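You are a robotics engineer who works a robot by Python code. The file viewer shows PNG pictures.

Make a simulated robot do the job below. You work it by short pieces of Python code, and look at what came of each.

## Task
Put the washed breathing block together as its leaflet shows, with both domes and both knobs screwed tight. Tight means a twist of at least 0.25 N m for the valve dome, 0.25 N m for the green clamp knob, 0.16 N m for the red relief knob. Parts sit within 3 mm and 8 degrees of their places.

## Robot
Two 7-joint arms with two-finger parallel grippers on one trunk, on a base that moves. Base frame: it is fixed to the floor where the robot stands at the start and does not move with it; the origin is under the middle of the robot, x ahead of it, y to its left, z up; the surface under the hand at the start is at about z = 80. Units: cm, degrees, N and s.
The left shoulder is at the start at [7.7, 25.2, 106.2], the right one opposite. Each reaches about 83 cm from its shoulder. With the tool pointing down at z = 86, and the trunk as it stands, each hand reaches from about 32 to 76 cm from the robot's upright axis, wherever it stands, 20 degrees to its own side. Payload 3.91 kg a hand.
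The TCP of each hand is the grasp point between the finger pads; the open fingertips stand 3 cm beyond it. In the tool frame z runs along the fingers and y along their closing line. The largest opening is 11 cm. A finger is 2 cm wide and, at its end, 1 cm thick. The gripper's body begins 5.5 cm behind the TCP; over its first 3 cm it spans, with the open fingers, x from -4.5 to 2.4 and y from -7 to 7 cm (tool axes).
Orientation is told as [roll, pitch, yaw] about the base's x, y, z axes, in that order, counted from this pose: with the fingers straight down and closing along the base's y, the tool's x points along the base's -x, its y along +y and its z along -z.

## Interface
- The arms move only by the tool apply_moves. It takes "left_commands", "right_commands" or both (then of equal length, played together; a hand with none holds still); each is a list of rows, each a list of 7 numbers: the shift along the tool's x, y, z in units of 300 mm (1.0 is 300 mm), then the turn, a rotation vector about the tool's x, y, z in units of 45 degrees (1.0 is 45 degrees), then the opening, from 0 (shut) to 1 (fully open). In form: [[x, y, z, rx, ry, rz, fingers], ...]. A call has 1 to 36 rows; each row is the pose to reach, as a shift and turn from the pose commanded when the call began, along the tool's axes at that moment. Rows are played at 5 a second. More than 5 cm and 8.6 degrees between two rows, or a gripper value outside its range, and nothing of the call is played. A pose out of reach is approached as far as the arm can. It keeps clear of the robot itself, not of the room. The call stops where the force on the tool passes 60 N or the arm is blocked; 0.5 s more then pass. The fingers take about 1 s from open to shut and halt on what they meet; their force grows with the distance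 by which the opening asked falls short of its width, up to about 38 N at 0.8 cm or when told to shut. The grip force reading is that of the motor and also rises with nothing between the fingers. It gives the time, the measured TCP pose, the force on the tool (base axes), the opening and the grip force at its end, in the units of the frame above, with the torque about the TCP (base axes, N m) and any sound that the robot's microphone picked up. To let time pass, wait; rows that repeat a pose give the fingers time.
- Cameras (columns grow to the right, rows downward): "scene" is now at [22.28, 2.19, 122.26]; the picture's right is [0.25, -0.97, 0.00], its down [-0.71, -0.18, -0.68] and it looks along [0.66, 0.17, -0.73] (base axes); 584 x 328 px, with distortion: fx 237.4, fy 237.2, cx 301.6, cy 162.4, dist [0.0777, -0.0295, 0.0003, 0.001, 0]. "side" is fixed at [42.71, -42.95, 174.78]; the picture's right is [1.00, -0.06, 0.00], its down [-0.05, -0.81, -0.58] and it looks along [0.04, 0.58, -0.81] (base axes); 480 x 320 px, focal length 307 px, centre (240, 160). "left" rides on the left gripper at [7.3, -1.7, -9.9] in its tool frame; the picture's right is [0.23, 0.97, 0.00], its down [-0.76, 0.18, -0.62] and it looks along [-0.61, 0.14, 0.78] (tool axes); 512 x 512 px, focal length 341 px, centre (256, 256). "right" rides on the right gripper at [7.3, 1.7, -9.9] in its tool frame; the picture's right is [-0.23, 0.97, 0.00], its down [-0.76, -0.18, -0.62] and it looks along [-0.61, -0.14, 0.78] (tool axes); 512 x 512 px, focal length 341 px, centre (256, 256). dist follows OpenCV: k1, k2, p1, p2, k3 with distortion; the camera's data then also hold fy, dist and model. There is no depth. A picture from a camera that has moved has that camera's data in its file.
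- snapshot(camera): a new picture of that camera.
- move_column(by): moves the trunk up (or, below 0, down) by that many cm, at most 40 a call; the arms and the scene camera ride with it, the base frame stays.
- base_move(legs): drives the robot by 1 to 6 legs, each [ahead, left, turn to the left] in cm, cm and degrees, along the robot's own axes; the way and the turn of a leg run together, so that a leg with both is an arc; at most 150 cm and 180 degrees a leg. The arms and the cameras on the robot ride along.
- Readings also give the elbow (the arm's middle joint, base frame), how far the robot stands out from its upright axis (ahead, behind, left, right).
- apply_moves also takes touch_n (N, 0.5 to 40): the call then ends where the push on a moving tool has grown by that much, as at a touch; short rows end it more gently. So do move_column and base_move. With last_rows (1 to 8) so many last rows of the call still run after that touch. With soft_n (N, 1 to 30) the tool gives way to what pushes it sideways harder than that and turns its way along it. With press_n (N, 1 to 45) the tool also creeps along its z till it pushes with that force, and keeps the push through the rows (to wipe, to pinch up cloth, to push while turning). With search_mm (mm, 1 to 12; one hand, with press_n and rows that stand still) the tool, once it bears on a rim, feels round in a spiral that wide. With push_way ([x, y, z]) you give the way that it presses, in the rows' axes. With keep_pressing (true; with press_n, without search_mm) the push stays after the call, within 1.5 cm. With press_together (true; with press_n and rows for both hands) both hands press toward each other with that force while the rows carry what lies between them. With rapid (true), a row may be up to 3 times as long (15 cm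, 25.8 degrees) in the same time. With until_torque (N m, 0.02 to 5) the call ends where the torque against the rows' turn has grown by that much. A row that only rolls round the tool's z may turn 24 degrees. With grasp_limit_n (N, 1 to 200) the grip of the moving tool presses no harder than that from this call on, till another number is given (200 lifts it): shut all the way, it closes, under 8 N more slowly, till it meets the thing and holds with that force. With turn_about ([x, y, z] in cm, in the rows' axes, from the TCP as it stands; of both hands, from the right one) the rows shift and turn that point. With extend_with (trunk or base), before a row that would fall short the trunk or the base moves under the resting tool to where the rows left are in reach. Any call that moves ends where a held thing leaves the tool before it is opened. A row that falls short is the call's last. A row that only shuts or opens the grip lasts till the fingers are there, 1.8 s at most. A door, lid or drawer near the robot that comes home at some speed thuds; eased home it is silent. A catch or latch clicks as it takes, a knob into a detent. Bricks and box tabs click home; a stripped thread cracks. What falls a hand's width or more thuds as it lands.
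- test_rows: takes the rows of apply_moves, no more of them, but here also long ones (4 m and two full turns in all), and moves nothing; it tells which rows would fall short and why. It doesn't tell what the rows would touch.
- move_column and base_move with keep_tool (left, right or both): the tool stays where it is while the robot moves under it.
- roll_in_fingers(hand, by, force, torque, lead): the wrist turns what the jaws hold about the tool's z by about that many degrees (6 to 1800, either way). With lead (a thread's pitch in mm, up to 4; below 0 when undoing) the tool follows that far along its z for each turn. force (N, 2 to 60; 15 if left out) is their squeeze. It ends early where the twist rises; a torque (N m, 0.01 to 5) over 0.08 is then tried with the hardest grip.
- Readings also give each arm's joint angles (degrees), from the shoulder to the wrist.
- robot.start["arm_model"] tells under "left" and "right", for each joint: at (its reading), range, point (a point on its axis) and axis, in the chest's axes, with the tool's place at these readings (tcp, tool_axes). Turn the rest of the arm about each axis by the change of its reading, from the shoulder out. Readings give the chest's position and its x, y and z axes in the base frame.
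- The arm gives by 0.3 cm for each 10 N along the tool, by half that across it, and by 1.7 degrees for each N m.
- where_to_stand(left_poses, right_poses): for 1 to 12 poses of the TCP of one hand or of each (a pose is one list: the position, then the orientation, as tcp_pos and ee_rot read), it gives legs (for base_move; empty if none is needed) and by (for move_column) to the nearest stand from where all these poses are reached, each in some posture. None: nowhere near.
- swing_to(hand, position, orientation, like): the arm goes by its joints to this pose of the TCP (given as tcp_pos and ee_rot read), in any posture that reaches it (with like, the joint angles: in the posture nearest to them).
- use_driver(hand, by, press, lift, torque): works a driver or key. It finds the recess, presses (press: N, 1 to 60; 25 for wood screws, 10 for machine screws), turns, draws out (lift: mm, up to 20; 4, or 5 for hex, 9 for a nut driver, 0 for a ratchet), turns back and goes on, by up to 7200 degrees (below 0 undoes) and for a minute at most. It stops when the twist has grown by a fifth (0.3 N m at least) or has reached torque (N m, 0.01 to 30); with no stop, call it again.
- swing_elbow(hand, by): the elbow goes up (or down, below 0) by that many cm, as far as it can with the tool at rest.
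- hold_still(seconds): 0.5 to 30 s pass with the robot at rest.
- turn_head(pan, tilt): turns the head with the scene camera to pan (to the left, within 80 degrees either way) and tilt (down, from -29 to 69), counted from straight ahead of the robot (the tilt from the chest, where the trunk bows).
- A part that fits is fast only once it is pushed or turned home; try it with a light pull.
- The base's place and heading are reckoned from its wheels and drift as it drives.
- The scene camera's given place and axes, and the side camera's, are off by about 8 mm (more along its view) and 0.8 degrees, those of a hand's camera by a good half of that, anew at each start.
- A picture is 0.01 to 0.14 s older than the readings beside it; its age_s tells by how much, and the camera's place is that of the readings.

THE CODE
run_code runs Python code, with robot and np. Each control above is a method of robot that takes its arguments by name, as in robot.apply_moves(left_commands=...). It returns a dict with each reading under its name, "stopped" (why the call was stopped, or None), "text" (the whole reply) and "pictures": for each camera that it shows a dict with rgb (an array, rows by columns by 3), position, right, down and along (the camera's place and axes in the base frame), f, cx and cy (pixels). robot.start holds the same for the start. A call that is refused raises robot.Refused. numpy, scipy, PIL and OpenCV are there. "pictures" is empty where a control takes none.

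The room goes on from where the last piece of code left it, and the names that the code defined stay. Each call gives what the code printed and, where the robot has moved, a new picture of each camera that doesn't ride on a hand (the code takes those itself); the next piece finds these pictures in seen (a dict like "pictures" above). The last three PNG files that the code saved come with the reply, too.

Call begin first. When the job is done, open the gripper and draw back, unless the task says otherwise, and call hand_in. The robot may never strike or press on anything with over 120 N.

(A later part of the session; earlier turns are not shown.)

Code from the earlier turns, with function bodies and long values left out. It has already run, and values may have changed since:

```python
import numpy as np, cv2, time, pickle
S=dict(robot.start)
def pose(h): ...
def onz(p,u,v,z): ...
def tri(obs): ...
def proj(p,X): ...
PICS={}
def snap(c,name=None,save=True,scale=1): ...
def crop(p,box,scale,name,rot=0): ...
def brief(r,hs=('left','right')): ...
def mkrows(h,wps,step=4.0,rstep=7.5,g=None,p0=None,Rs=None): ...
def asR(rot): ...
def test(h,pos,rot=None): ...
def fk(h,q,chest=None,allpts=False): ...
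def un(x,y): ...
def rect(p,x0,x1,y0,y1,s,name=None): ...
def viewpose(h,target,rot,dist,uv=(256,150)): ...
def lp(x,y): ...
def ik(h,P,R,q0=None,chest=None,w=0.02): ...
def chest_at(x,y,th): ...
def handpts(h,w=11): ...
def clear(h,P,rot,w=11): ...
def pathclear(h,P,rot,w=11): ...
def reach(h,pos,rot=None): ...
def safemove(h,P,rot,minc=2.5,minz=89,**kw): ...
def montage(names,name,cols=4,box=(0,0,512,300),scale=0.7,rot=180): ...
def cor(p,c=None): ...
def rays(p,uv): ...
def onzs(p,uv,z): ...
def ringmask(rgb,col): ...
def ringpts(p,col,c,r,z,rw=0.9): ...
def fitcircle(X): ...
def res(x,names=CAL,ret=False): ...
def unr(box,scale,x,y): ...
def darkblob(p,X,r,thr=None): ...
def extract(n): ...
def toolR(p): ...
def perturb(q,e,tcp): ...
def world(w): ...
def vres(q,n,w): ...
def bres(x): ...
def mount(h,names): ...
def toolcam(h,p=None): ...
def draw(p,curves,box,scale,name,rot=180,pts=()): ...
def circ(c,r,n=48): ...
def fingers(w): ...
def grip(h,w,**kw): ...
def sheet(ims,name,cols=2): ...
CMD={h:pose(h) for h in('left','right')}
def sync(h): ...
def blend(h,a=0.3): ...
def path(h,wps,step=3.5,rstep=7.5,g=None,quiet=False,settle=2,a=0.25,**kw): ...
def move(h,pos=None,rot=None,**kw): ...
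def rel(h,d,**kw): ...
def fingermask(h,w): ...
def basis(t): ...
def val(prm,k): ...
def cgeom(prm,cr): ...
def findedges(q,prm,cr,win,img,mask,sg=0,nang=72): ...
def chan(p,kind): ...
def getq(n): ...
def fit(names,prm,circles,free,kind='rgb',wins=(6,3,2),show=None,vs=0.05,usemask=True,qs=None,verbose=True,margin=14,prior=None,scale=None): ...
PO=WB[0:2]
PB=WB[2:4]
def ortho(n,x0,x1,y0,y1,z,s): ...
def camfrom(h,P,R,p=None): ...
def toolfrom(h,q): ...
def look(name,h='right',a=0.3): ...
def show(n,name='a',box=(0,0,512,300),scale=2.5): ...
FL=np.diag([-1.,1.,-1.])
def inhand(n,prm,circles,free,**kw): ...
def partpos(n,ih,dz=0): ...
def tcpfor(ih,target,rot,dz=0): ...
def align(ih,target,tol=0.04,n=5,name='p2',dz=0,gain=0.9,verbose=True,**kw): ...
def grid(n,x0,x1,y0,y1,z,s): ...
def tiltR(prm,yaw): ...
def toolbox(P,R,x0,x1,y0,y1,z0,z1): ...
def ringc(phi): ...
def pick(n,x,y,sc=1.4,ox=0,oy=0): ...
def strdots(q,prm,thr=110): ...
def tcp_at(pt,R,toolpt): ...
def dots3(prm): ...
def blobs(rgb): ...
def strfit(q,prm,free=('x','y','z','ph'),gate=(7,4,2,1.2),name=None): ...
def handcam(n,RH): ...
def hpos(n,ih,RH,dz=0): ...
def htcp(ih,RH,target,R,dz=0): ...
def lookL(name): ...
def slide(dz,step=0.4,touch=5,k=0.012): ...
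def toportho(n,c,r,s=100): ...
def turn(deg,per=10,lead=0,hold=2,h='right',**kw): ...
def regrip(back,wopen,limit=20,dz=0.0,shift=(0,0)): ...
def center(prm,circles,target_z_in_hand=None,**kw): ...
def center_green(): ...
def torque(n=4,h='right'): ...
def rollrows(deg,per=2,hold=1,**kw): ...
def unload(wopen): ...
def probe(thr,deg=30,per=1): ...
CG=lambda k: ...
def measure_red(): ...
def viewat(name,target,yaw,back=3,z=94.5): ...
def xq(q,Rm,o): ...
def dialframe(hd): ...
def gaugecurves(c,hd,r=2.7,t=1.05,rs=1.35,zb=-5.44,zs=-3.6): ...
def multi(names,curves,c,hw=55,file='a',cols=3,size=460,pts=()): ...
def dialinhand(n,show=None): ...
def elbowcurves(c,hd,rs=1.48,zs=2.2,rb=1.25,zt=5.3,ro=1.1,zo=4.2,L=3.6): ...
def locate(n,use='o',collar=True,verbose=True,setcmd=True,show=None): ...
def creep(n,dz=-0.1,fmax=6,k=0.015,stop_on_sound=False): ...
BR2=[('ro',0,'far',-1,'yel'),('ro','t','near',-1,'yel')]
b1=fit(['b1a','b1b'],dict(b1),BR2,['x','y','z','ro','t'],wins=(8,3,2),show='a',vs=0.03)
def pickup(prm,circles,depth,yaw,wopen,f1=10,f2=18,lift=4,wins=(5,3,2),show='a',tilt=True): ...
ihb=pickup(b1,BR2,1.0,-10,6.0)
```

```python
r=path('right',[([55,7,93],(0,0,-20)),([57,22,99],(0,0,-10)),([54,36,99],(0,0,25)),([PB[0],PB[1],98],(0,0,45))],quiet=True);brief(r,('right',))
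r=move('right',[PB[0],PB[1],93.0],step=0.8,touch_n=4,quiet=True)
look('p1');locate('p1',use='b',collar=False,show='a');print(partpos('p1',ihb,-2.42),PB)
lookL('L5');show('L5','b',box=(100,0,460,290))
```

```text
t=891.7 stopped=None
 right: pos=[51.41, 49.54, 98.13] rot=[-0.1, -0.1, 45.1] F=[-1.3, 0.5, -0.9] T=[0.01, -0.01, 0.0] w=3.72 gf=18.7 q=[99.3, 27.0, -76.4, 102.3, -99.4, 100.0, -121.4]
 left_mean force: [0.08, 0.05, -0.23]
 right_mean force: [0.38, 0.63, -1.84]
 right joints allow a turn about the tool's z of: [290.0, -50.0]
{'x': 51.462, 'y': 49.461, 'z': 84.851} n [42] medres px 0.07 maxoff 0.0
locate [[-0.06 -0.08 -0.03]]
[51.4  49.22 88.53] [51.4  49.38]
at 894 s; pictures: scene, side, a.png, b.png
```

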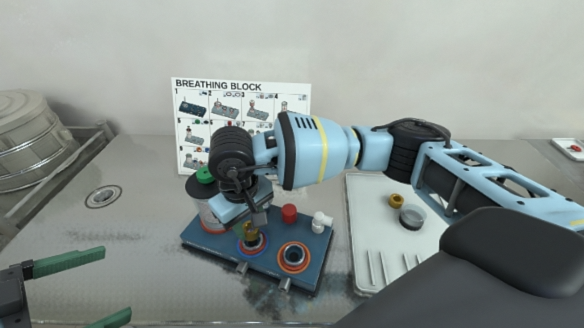

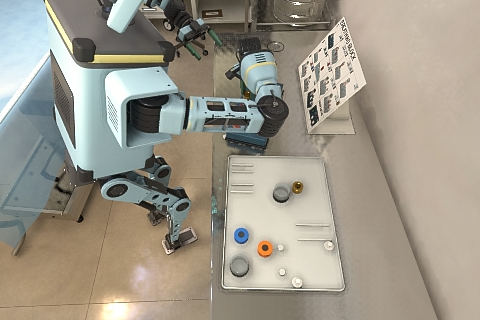

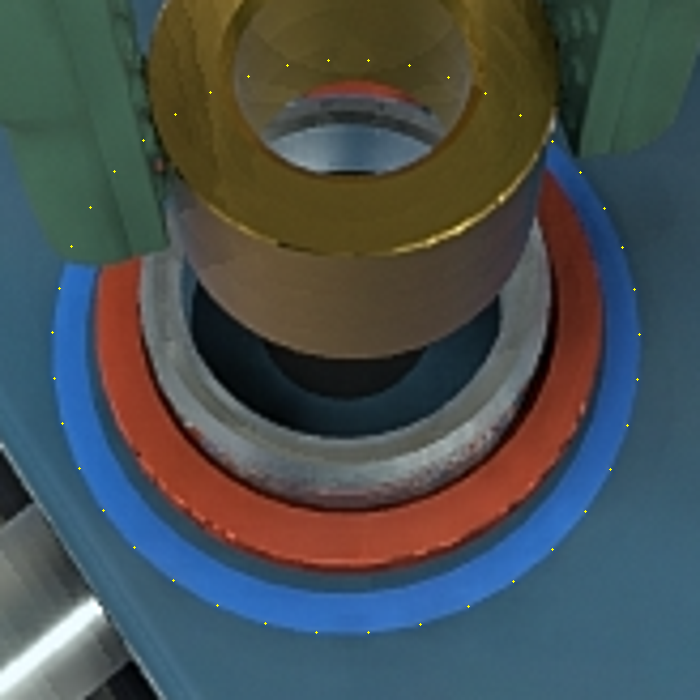

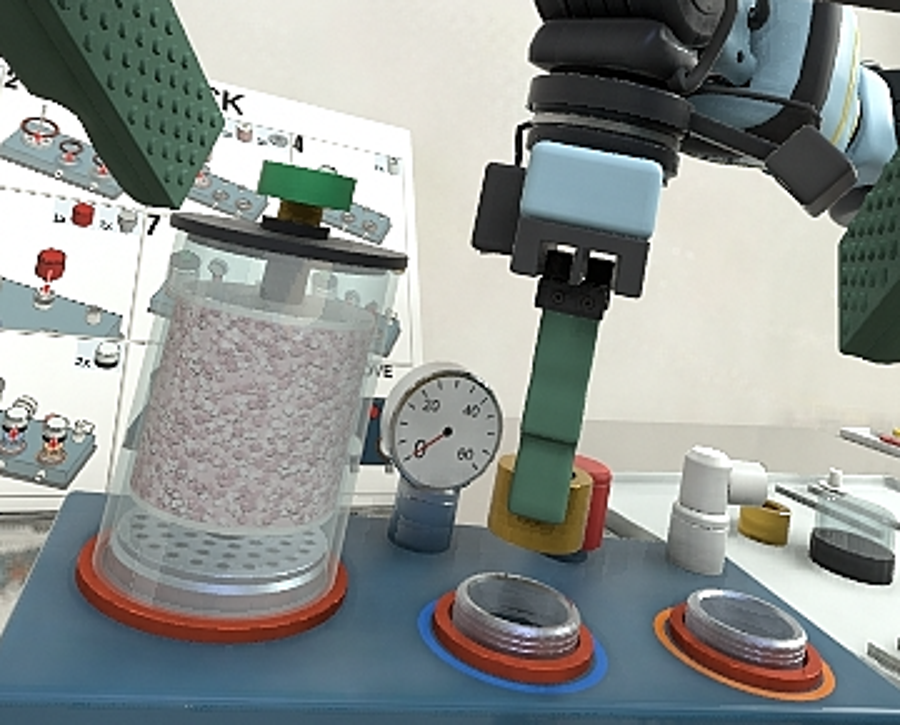

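```python
ihb=inhand('p1',ihb,BR2,['x','y','z','tx','ty'],wins=(4,2,2),prior=dict(tx=0.05,ty=0.05))
T=np.array([PB[0],PB[1],86.45])
e=partpos('p1',ihb,-2.42)-T
rel('right',-e,step=0.4,quiet=True,a=0,touch_n=3)
align(ihb,T,dz=-2.42,use='b',collar=False,n=5,tol=0.045)
z0=CMD['right'][0][2];print(z0)
r=rel('right',[0,0,-1.1],step=0.1,touch_n=3,a=0,settle=3)
look('p2',a=0);locate('p2',use='b',collar=False,show='a');print(partpos('p2',ihb,-2.42)-[PB[0],PB[1],0])
```

```text
{'x': -0.042, 'y': -0.039, 'z': -1.91, 'ro': 1.858, 't': -2.423, 'tx': 0.008, 'ty': -0.001} n [47] medres px 0.05 maxoff 0.0
align 0 [ 0.06 -0.01 -0.08] rpy [-0.11 -0.07 45.02]
align 1 [-0.03 -0.01  0.06] rpy [-0.1  -0.1  45.06]
90.83743459907669
t=899.7 stopped=None
 right: pos=[51.25, 49.58, 89.75] rot=[-0.1, -0.1, 45.1] F=[0.5, -0.8, -2.2] T=[0.01, 0.01, 0.0] w=3.72 gf=18.6 q=[92.1, 26.9, -81.5, 99.9, -107.4, 92.4, -123.3]
 left_mean force: [0.43, -0.16, 0.15]
 right_mean force: [-0.03, -0.16, -1.24]
 right joints allow a turn about the tool's z of: [300.0, -50.0]
{'x': 51.486, 'y': 49.376, 'z': 84.804} n [36] medres px 0.07 maxoff 0.0
locate [[-0.09  0.    0.02]]
[-0.12 -0.01 85.42]
at 900 s; pictures: scene, side, a.png
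```

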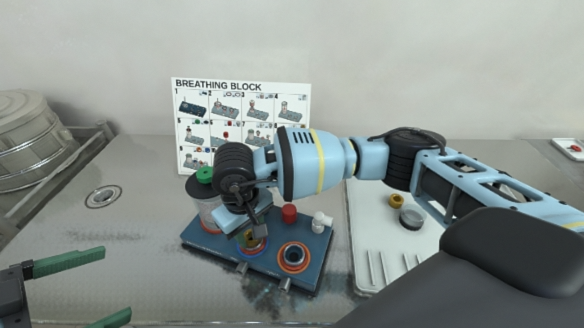

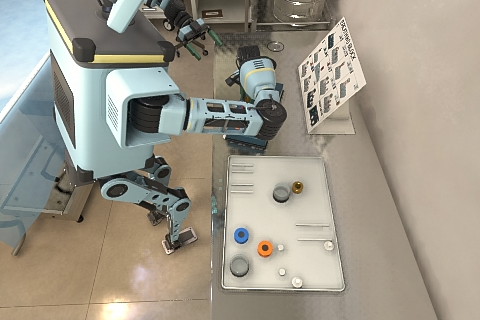

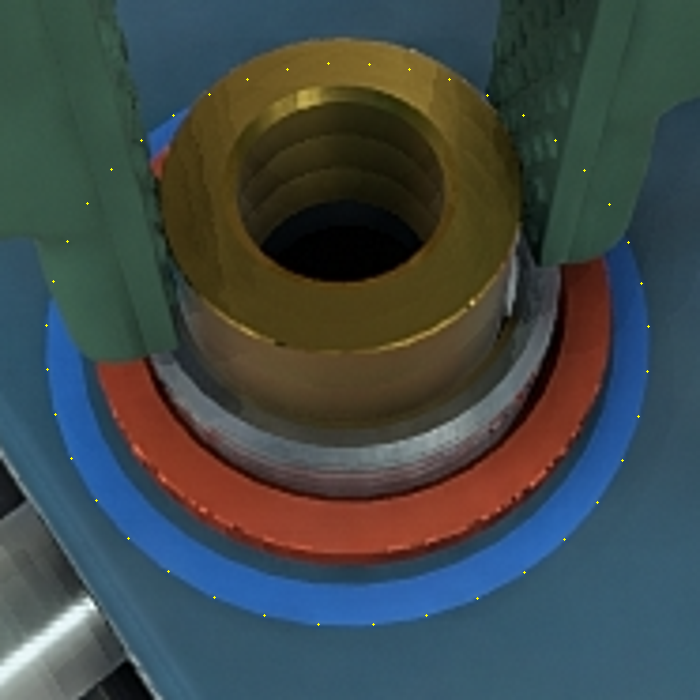

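```python
rel('right',[0.06,0,0],quiet=True,a=0)
r,h=creep(9,-0.1,fmax=3)
lookL('L5');show('L5','b',box=(200,20,330,130),scale=6)
```

```text
[51.44, 49.51, 89.58] [-0.09  0.03 -1.32] [-0.02, -0.02, 0.0] 
[51.5, 49.48, 89.6] [-0.28 -0.09 -1.72] [0.02, 0.01, 0.0] 
[51.52, 49.54, 89.38] [-0.36 -0.07 -1.28] [-0.02, -0.03, -0.01] 
[51.4, 49.35, 89.27] [-0.45  0.01 -1.56] [-0.01, 0.04, -0.03] 
[51.4, 49.36, 89.22] [-0.36  0.   -1.  ] [0.01, -0.01, -0.02] 
[51.37, 49.33, 89.25] [-0.39 -0.02 -0.67] [0.01, 0.01, -0.03] 
[51.32, 49.33, 89.25] [1.4  0.14 2.57] [0.04, 0.07, 0.02] 
[51.33, 49.34, 89.25] [-1.28 -0.8   4.84] [0.0, 0.06, 0.0]
at 908 s; pictures: scene, side, b.png
```

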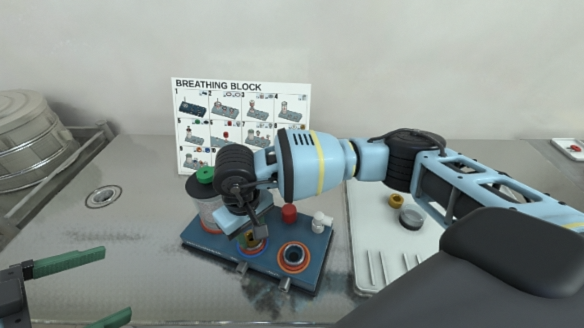

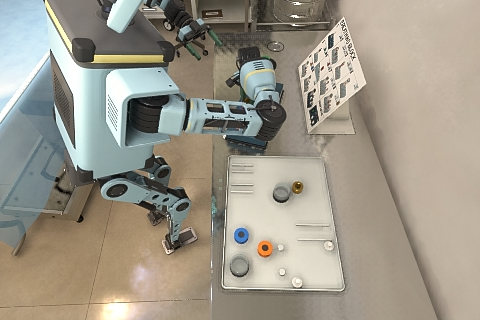

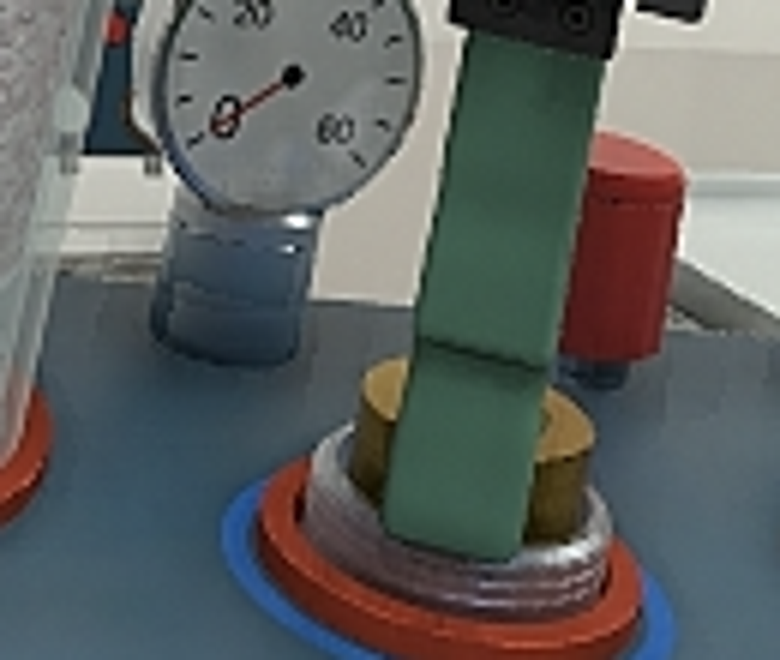

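```python
rel('right',[0,0,0.1],quiet=True,a=0)
r=grip('right',5.2);print(r.get('heard'))
r=rel('right',[0,0,3.5],step=0.8,quiet=True)
look('p2');locate('p2',use='b',collar=False,verbose=False)
sB=fit(['p2'],dict(b1,x=PB[0],y=PB[1],z=87.24,ri=1.2),[('ro',0,'all',0,'rgb')],['x','y','z'],wins=(3,2,2),vs=0.001,show='a',margin=30)
r=path('right',[([PB[0],PB[1],98],None),([54,36,99],(0,0,20)),([59,22,99],(0,0,-20)),([66,11,92],(0,0,-90))],quiet=True,g=6/11)
r=move('right',[66.3,12.5,90],(0,0,-90),quiet=True);look('b2a')
r=move('right',[66.3,10.7,89],(0,0,-170),quiet=True);look('b2b');print(S['right_joint angles'])
b2=fit(['b2a','b2b'],dict(b1,x=66.3,y=10.7),BR2,['x','y','z'],wins=(12,5,3,2),show='b',vs=0.03,margin=70)
```

```text
None
{'x': 51.259, 'y': 49.247, 'z': 87.708, 'ro': 1.858, 't': -2.423, 'ri': 1.2} n [59] medres px 0.48 maxoff 0.0
[78.8, 83.0, -71.2, 102.7, -97.1, 77.3, 40.3]
{'x': 66.648, 'y': 10.611, 'z': 82.842, 'ro': 1.858, 't': -2.423} n [70, 69] medres px 0.13 maxoff 0.03
at 921 s; pictures: scene, side, a.png, b.png
```

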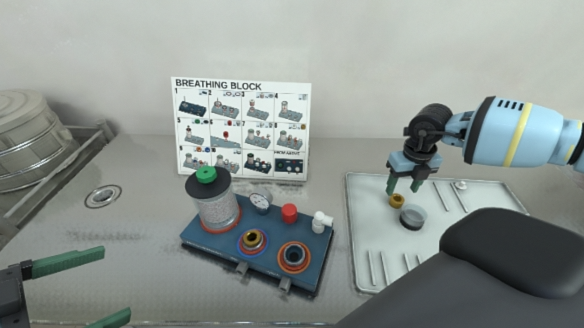

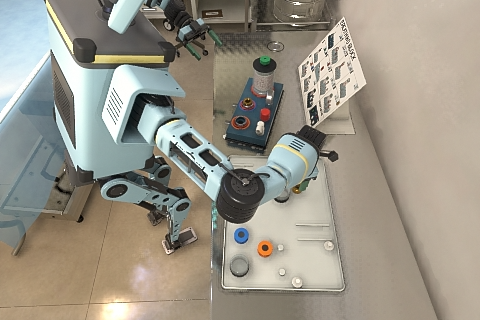

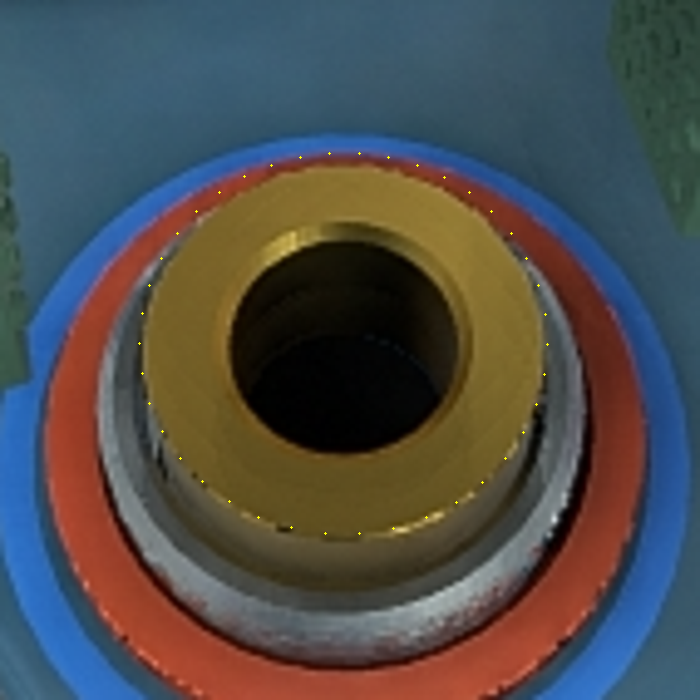

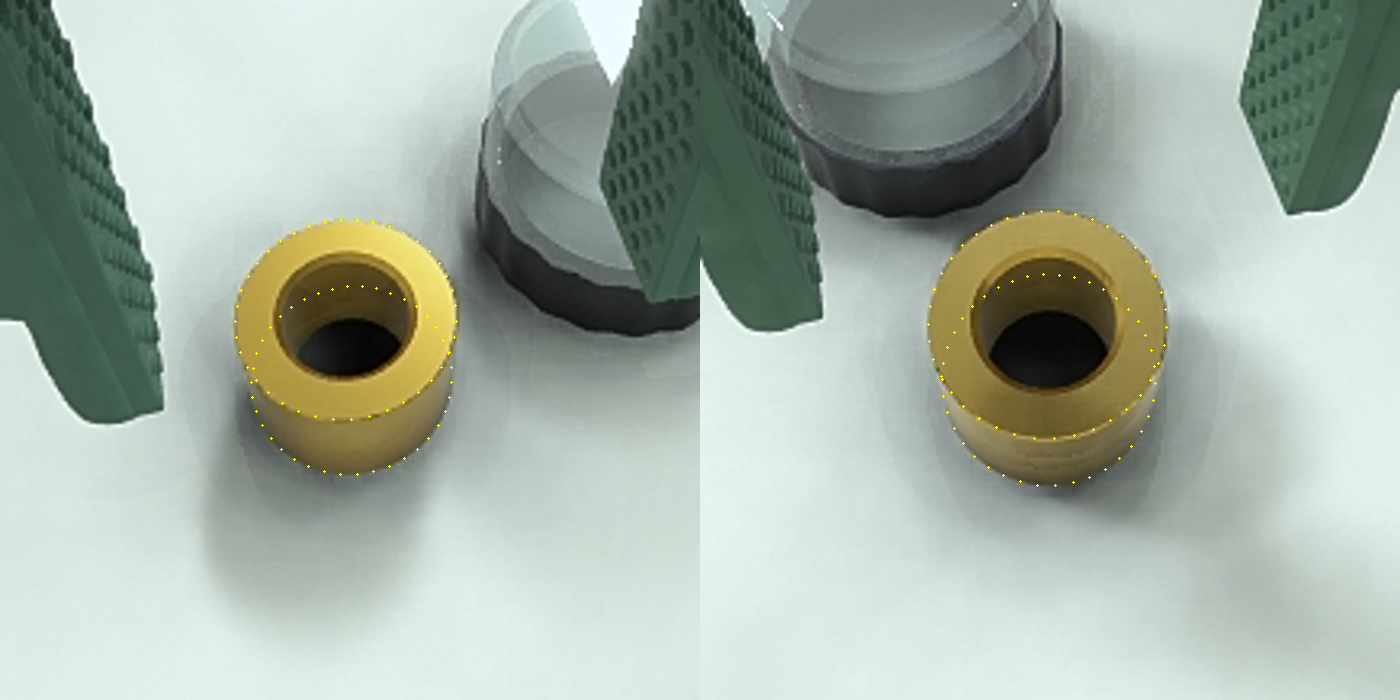

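```python
sB=fit(['p2'],dict(b1,x=PB[0],y=PB[1],z=87.24),[('ro',0,'far',-1,'green')] if 0 else [('ro',0,'far',0,'rgb')],['x','y'],wins=(1.5,1.5),vs=0.001)
ihb=pickup(b2,BR2,1.0,-165,6.0,lift=5)
if ihb:
    r=path('right',[([62,16,97],(0,0,-120)),([57,26,99],(0,0,-60)),([52,36,99],(0,0,-10)),([PO[0],PO[1],97],(0,0,10))],quiet=True);brief(r,('right',))
    print(clear('right',[PO[0],PO[1],89.2],(0,0,10),5.5))
    r=move('right',[PO[0],PO[1],92.5],step=0.8,touch_n=4,quiet=True)
    look('p1');locate('p1',use='o',collar=False,show='b');print(partpos('p1',ihb,-2.42),PO)
```

```text
{'x': 51.453, 'y': 49.416, 'z': 87.24, 'ro': 1.858, 't': -2.423} n [33] medres px 0.38 maxoff 0.0
{'x': 66.658, 'y': 10.692, 'z': 82.84, 'ro': 1.858, 't': -2.423} n [70] medres px 0.08 maxoff 0.0
{'x': -0.009, 'y': 0.103, 'z': -2.0, 'ro': 1.858, 't': -2.423} n [70] medres px 0.43 maxoff 0.0
w 3.75 [-1.1, -0.4, 0.3]
w 3.75 [-0.19, -0.29, -1.77]
{'x': 0.046, 'y': -0.043, 'z': -2.151, 'ro': 1.858, 't': -2.423, 'tx': 0.007, 'ty': 0.004} n [51] medres px 0.07 maxoff 0.0
t=934.4 stopped=None
 right: pos=[48.15, 39.79, 96.92] rot=[0.3, -0.1, 10.1] F=[0.6, -0.2, -2.2] T=[-0.01, 0.01, 0.0] w=3.75 gf=18.1 q=[95.0, 42.4, -75.0, 124.0, -98.7, 99.4, -80.4]
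 left_mean force: [0.16, 0.09, 0.06]
 right_mean force: [-0.12, 0.41, -1.78]
 right joints allow a turn about the tool's z of: [250.0, -90.0]
('elbow', 4.1, 86.2)
{'x': 47.976, 'y': 39.674, 'z': 84.852} n [42] medres px 0.07 maxoff 0.0
locate [[ 0.02  0.03 -0.03]]
[48.11 39.77 87.91] [48.  39.7]
at 937 s; pictures: scene, side, a.png, b.png
```

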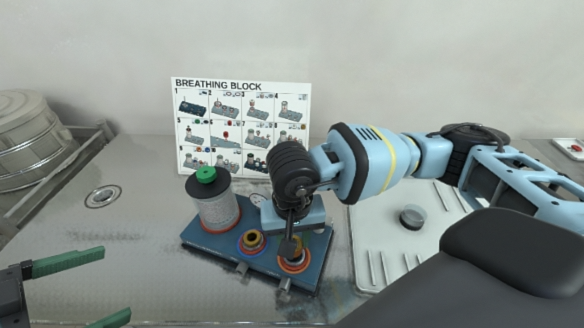

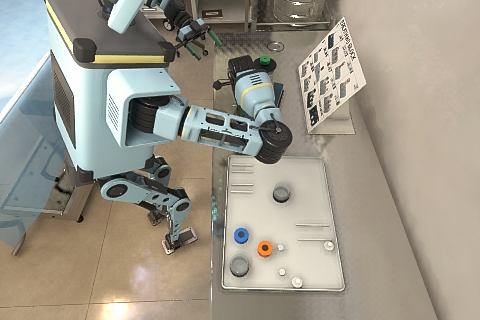

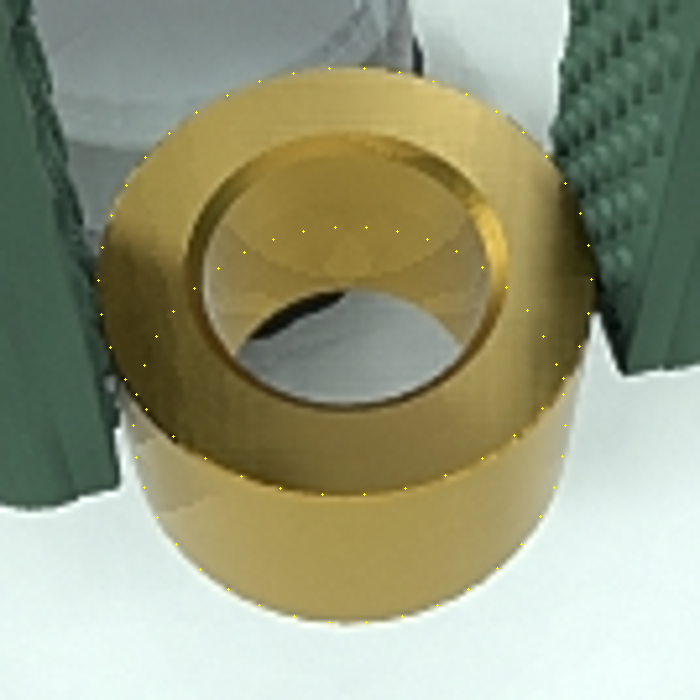

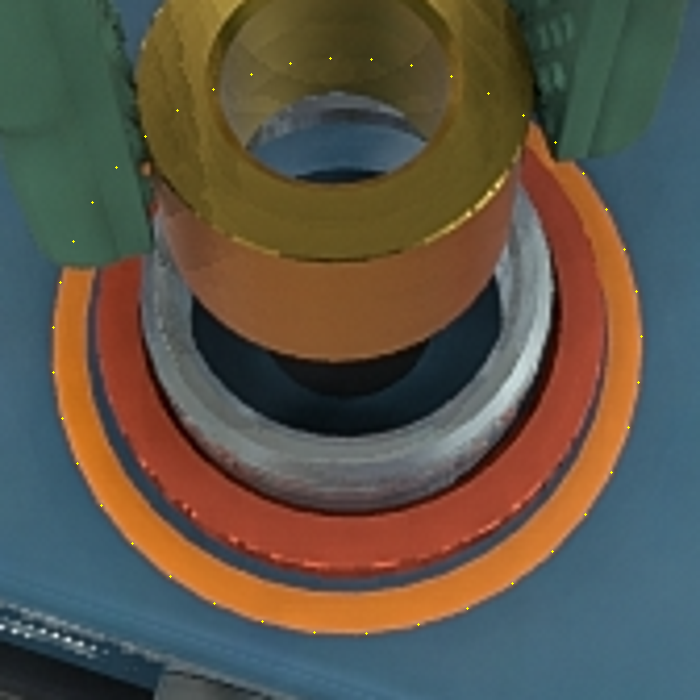

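```python
ih2=inhand('p1',ihb,BR2,['x','y','z','tx','ty'],wins=(4,2,2),prior=dict(tx=0.05,ty=0.05))
ihb={k:(ihb[k]+ih2[k])/2 for k in ihb}
T=np.array([PO[0],PO[1],86.45])
e=partpos('p1',ihb,-2.42)-T
rel('right',-e,step=0.4,quiet=True,a=0,touch_n=3)
align(ihb,T,dz=-2.42,use='o',collar=False,n=5,tol=0.045)
z0=CMD['right'][0][2];print(z0)
r=rel('right',[0,0,-1.2],step=0.1,touch_n=3,a=0,settle=3)
if not r['stopped']: r,h=creep(8,-0.1,fmax=2.5)
look('p2',a=0);locate('p2',use='o',collar=False,show='a',setcmd=False);print(partpos('p2',ihb,-2.42)-[PO[0],PO[1],0])
```

```text
{'x': 0.005, 'y': -0.038, 'z': -2.083, 'ro': 1.858, 't': -2.423, 'tx': 0.013, 'ty': 0.002} n [52] medres px 0.06 maxoff 0.0
align 0 [-0.03 -0.05 -0.03] rpy [ 0.28 -0.06 10.01]
align 1 [-0.13  0.06  0.02] rpy [ 0.27 -0.06 10.  ]
align 2 [ 0.09 -0.05 -0.02] rpy [ 0.3  -0.08  9.92]
align 3 [0.02 0.01 0.08] rpy [ 0.23 -0.14  9.99]
91.06677685283633
t=943.5 stopped=None
 right: pos=[48.07, 39.67, 89.81] rot=[0.3, -0.1, 10.0] F=[-0.8, 0.8, -1.4] T=[0.01, 0.01, -0.04] w=3.75 gf=18.4 q=[87.8, 42.6, -79.9, 121.8, -108.5, 93.3, -82.5]
 left_mean force: [-0.03, -0.17, 0.06]
 right_mean force: [0.17, 0.13, -1.68]
 right joints allow a turn about the tool's z of: [260.0, -90.0]
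[48.02, 39.68, 89.67] [ 0.28 -0.06 -1.87] [0.0, 0.0, -0.01] 
[48.02, 39.69, 89.67] [ 0.11  0.21 -1.64] [0.03, 0.0, -0.03] 
[48.03, 39.74, 89.45] [-0.05 -0.19 -1.44] [-0.02, 0.02, -0.02] 
[48.03, 39.74, 89.4] [-0.09  0.37 -1.46] [0.01, 0.02, 0.02] 
[47.98, 39.79, 89.26] [-0.1  -1.25 -1.35] [-0.01, 0.03, -0.01] 
[47.89, 39.74, 89.3] [-0.26 -0.17  1.64] [-0.04, 0.0, -0.01] 
[47.89, 39.74, 89.3] [-0.07  0.08  2.61] [-0.11, -0.05, 0.0] 
{'x': 48.038, 'y': 39.639, 'z': 84.646} n [49] medres px 0.09 maxoff 0.0
locate [[-0.04  0.07  0.17]]
[-0.02  0.05 84.8 ]
at 951 s; pictures: scene, side, a.png
```

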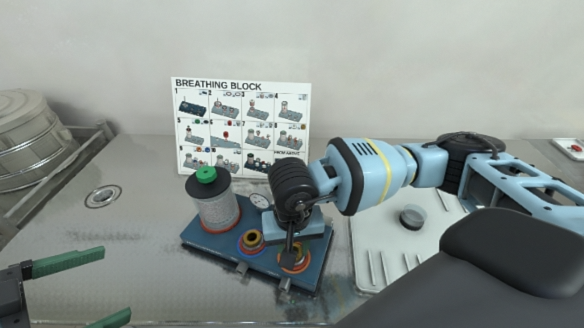

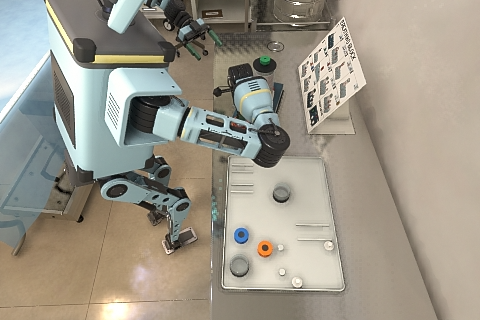

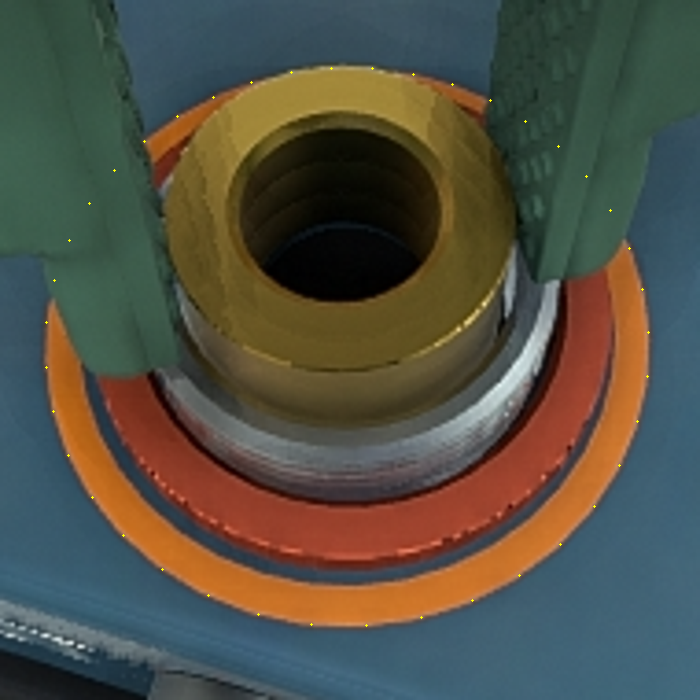

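```python
rel('right',[0,0,0.08],quiet=True,a=0)
r=grip('right',5.2)
r=rel('right',[0,0,3.5],step=0.8,quiet=True)
look('sO');locate('sO',use='o',collar=False,verbose=False)
r=path('right',[([PO[0],PO[1],98],None),([55,33,99],(0,0,-5)),([58,20,99],(0,0,-30)),([60,-5,96],(0,0,-70)),([61.7,-18,89],(0,0,-94))],quiet=True,g=4/11)
look('d1a')
r=move('right',[63,-21,87.5],(0,0,-184),quiet=True);look('d1b')
r=move('right',[61,-21,87.5],(0,0,-20),quiet=True);look('d1c');print(S['right_joint angles'])
montage(['d1a','d1b','d1c','sO'],'a',cols=2,scale=1.4)
```

```text
[86.4, 107.6, -96.9, 79.0, -75.0, 60.9, -162.5]
at 967 s; pictures: scene, side, a.png
```

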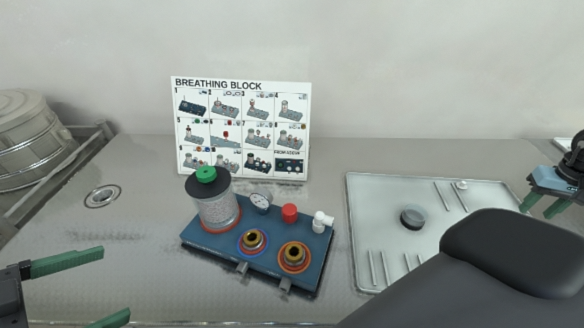

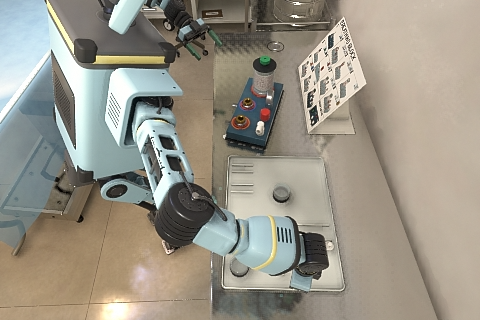

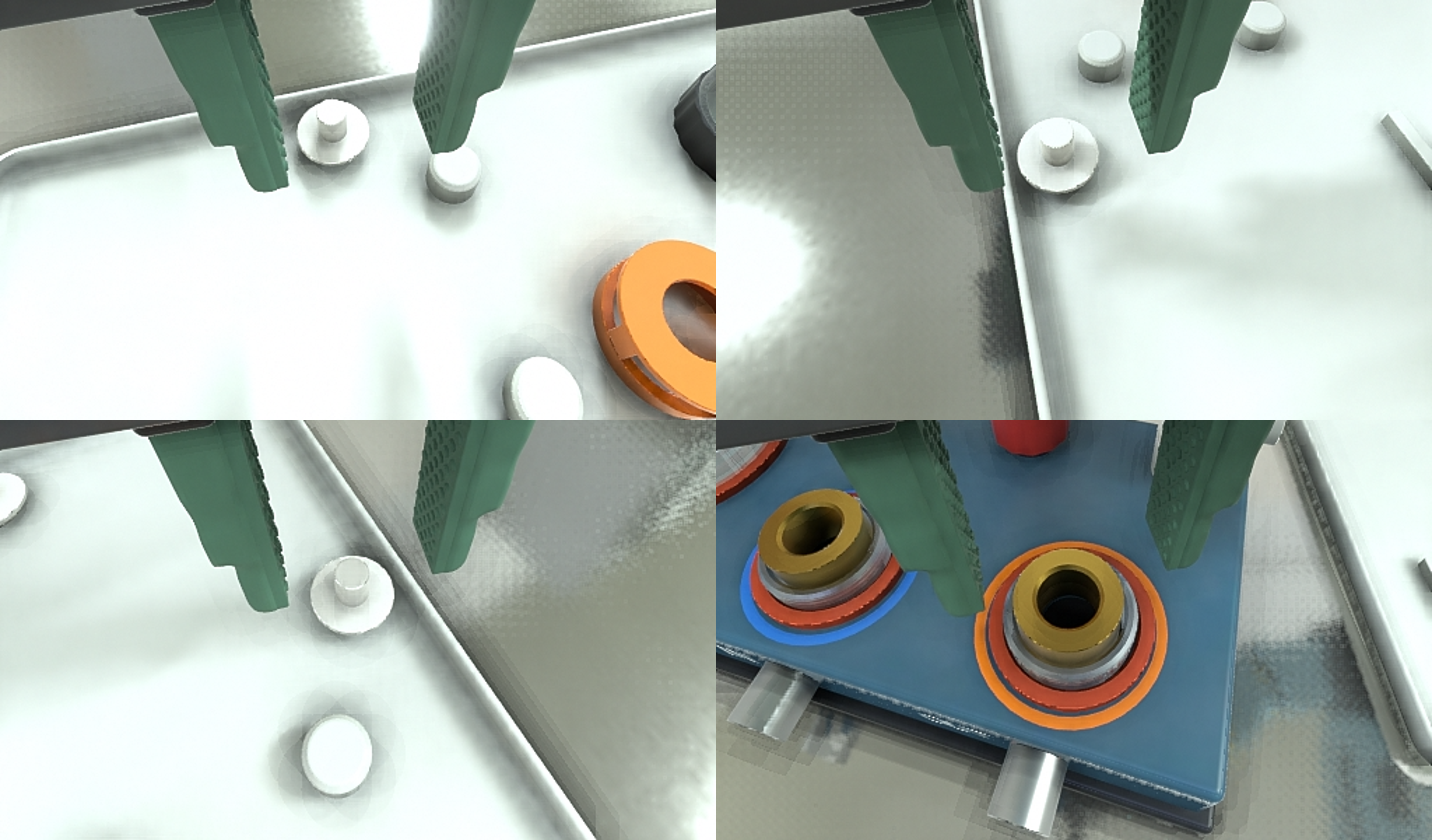

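```python
Xt,er=tri([pick('d1a',331,112),pick('d1b',1057,131,ox=716),pick('d1c',351,573,oy=420)]);print('stem top',Xt,er)
Xd,er=tri([pick('d1a',333,132),pick('d1b',1058,155,ox=716),pick('d1c',352,595,oy=420)]);print('disc',Xd,er)
DK=[('r',0,'all',-1,'gray')]
dk=fit(['d1a','d1b','d1c','e2','e3','e4'],dict(x=Xd[0],y=Xd[1],z=Xd[2],r=1.5),DK,['x','y','z','r'],wins=(4,2,2),vs=0.04)
def disccurves(d,h,rs=0.6): return [(circ([d['x'],d['y'],d['z']],d['r']),(255,0,0)),(circ([d['x'],d['y'],d['z']+h],rs),(0,0,255)),(circ([d['x'],d['y'],d['z']],rs),(0,200,0))]
multi(['d1a','d1b','d1c','e2','e3','e4'],disccurves(dk,Xt[2]-dk['z']),(dk['x'],dk['y'],dk['z']),hw=40)
```

```text
stem top [ 61.58 -21.14  82.83] [0.04, 0.07, 0.08]
disc [ 61.59 -21.18  81.17] [0.05, 0.09, 0.07]
{'x': 61.577, 'y': -21.172, 'z': 81.264, 'r': 1.491} n [72, 72, 71, 72, 72, 68] medres px 0.17 maxoff 0.09
at 967 s; pictures: a.png
```

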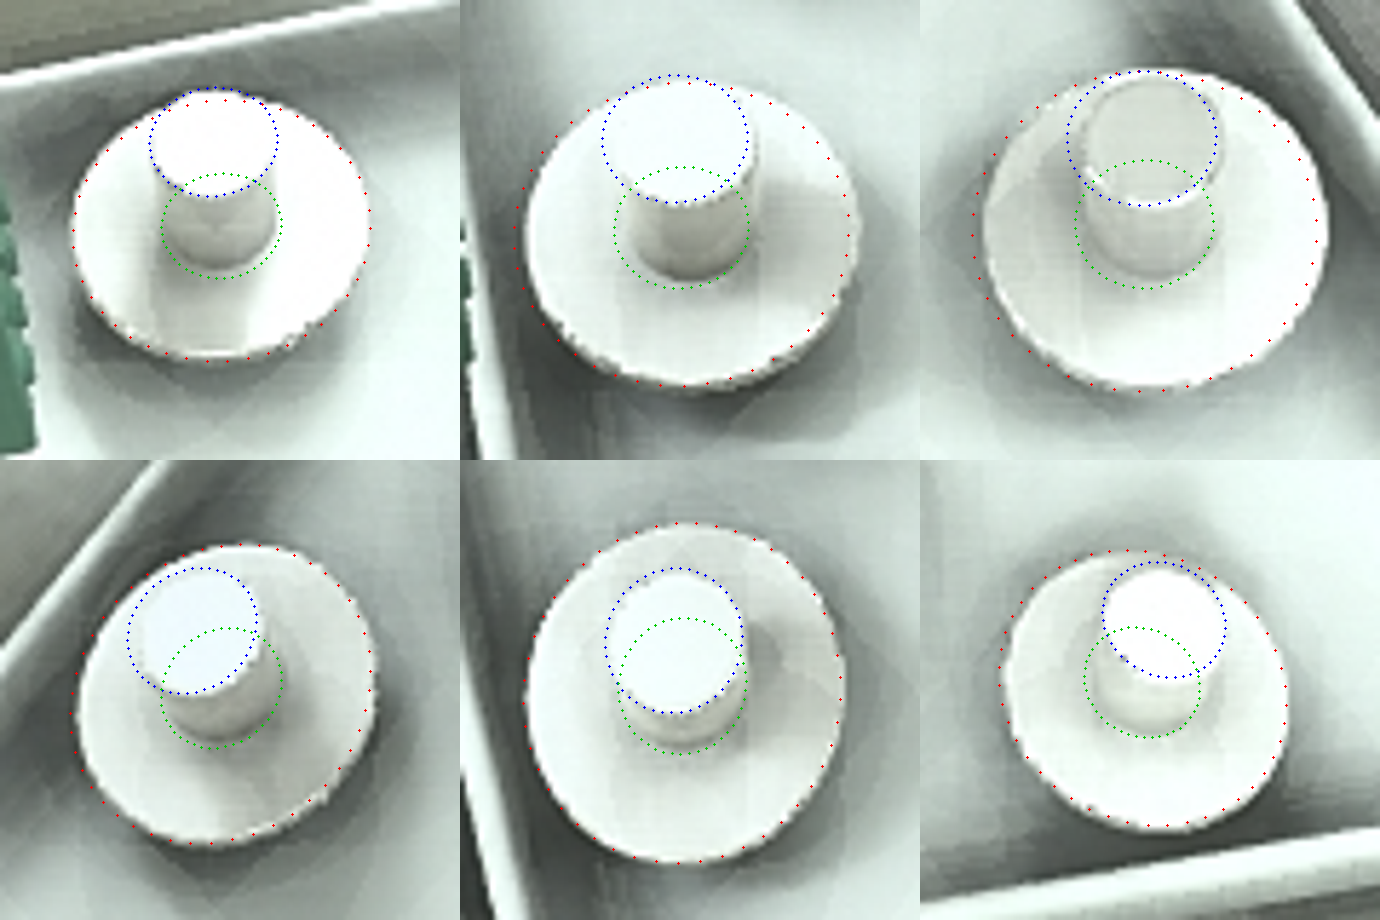

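```python
r=move('right',[dk['x'],dk['y'],87.5],(0,0,-94),quiet=True,g=3.6/11)
ihd=pickup(dk,DK,-0.42,-94,3.6,f1=8,f2=12,lift=4,wins=(4,2,2))
show('ih','b',box=(170,60,340,230),scale=4)
```

```text
{'x': 61.56, 'y': -21.156, 'z': 81.284, 'r': 1.491} n [72] medres px 0.4 maxoff 0.0
{'x': 0.018, 'y': -0.027, 'z': -3.42, 'r': 1.491} n [72] medres px 0.31 maxoff 0.0
w 1.1 [0.6, 0.1, 0.0]
w 1.1 [0.06, -0.25, 0.38]
{'x': -0.075, 'y': -0.103, 'z': -3.224, 'r': 1.491, 'tx': 0.003, 'ty': -0.001} n [9] medres px 0.25 maxoff 0.0
at 976 s; pictures: scene, side, a.png, b.png
```

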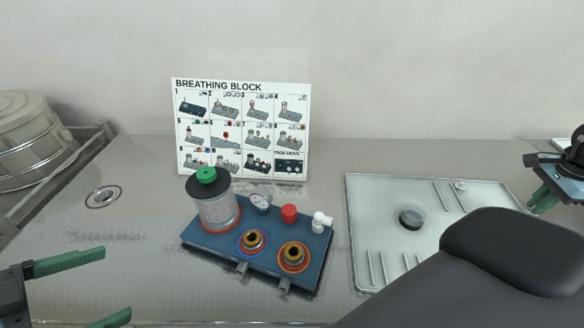

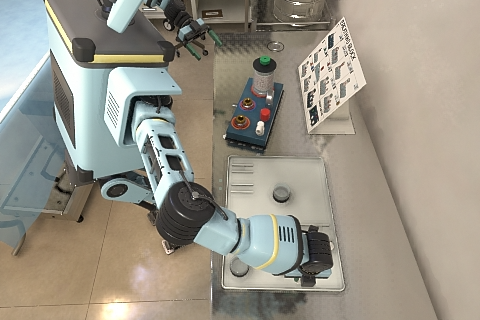

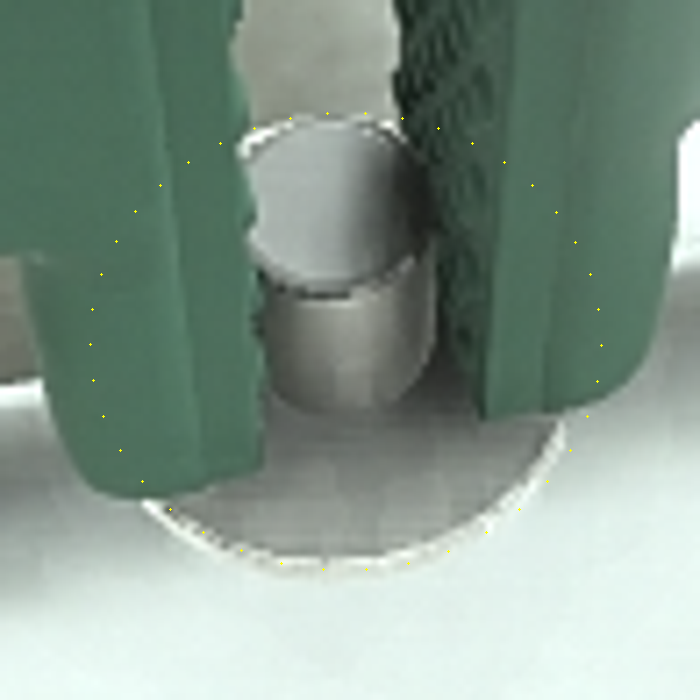

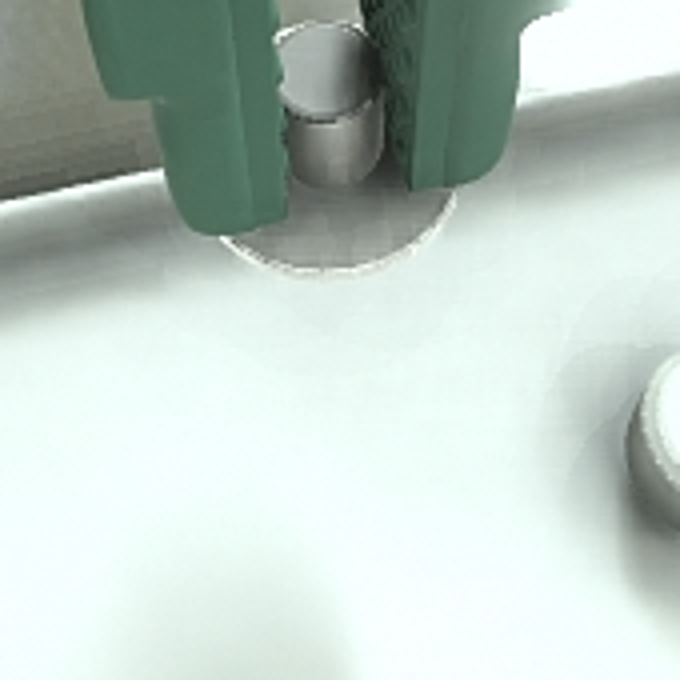

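```python
ihd=dict(x=0.0,y=-0.04,z=-3.42,r=1.491)
r=path('right',[([60,-10,95],(0,0,-70)),([58,20,99],(0,0,-20)),([54,36,99],(0,0,25)),([PB[0],PB[1],98],(0,0,45))],quiet=True);brief(r,('right',))
r=move('right',[PB[0],PB[1],94.0],step=0.8,touch_n=4,quiet=True)
look('p1');locate('p1',use='b',collar=False);print(partpos('p1',ihd,0),PB)
def ihview(n,curves,box=(190,90,320,220),size=700):
    p=PICS[n];q=dict(camfrom('right',np.zeros(3),FL,p),rgb=p['rgb']);return draw(q,curves,box,size/(box[2]-box[0]),None)
lookL('L5')
sheet([ihview('p1',disccurves(ihd,1.57,0.57)),draw(dict(getq('L5'),rgb=PICS['L5']['rgb']),[],(205,30,275,100),10,None)],'a')
```

```text
t=980.7 stopped=None
 right: pos=[51.25, 49.32, 97.99] rot=[-0.3, -0.1, 45.0] F=[1.1, 0.3, 0.0] T=[0.01, 0.02, -0.01] w=1.1 gf=13.9 q=[98.1, 26.7, -75.1, 102.8, -100.5, 101.2, -121.1]
 left_mean force: [-0.13, 0.26, 0.12]
 right_mean force: [0.25, 0.42, -0.09]
 right joints allow a turn about the tool's z of: [290.0, -50.0]
{'x': 51.527, 'y': 49.436, 'z': 84.854} n [51] medres px 0.05 maxoff 0.0
locate [[-0.13 -0.06 -0.03]]
[51.21 49.28 90.55] [51.4  49.38]
at 983 s; pictures: scene, side, a.png
```

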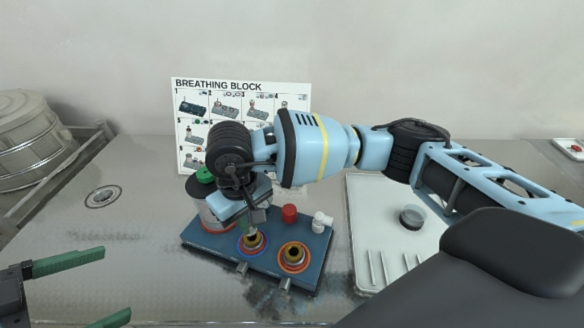

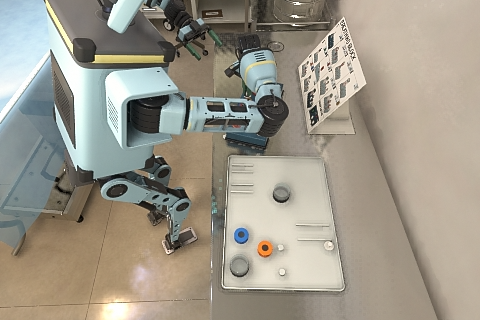

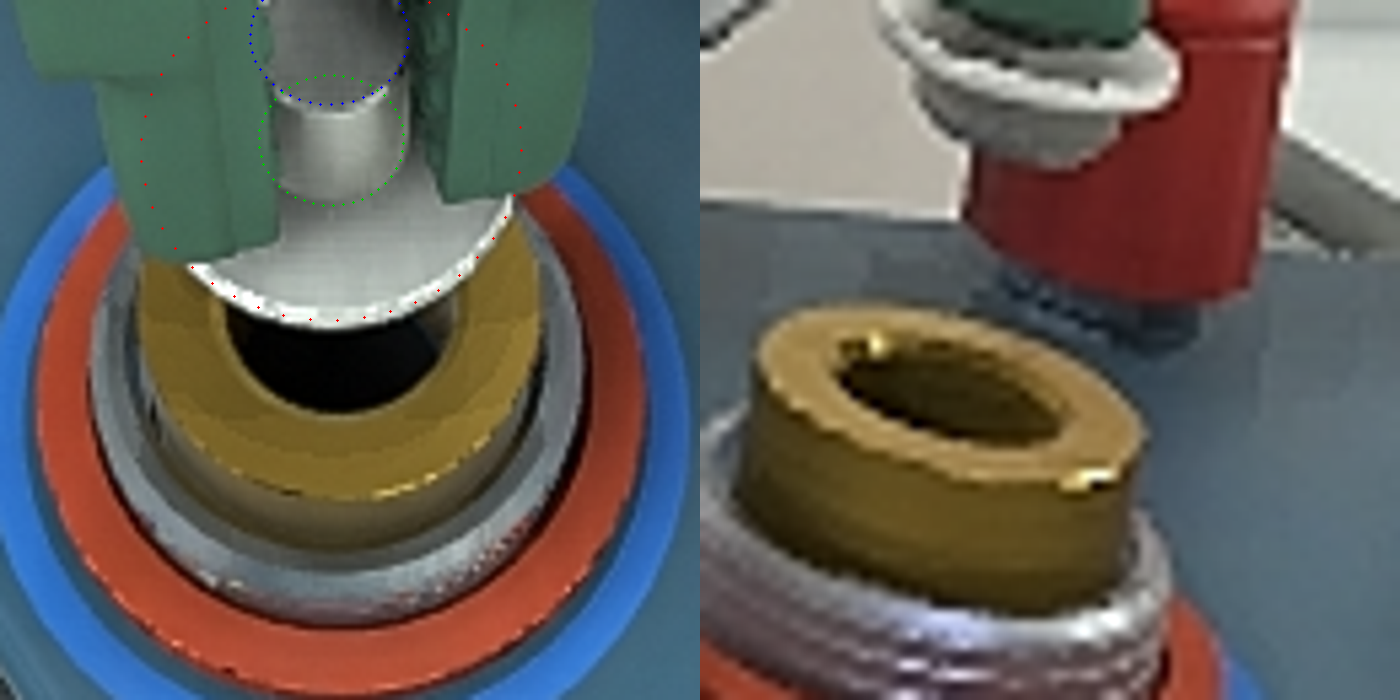

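```python
ihd=dict(x=-0.03,y=-0.06,z=-3.42,r=1.491)
def seatfit(n,C,show=None):
    return fit([n],dict(x=C[0],y=C[1],z=87.24,ri=1.19,ro=1.858),[('ri',0,'near',1,'yel'),('ro',0,'near',0,'rgb')],['x','y'],wins=(2,1.5),vs=0.001,show=show,margin=20)
s1=seatfit('p1',PB,'a');s2=seatfit('sO',PO,'b')
T=np.array([s1['x'],s1['y'],88.45])
e=partpos('p1',ihd,0)-T
rel('right',-e,step=0.4,quiet=True,a=0,touch_n=3)
align(ihd,T,use='b',collar=False,n=5,tol=0.045)
lookL('L5');show('L5','c',box=(205,25,275,95),scale=9)
```

```text
{'x': 51.378, 'y': 49.396, 'z': 87.24, 'ri': 1.19, 'ro': 1.858} n [37] medres px 0.27 maxoff 0.0
{'x': 48.003, 'y': 39.664, 'z': 87.24, 'ri': 1.19, 'ro': 1.858} n [31] medres px 0.4 maxoff 0.0
align 0 [ 0.03 -0.02 -0.06] rpy [-0.17 -0.12 44.91]
at 985 s; pictures: scene, side, a.png, b.png, c.png
```

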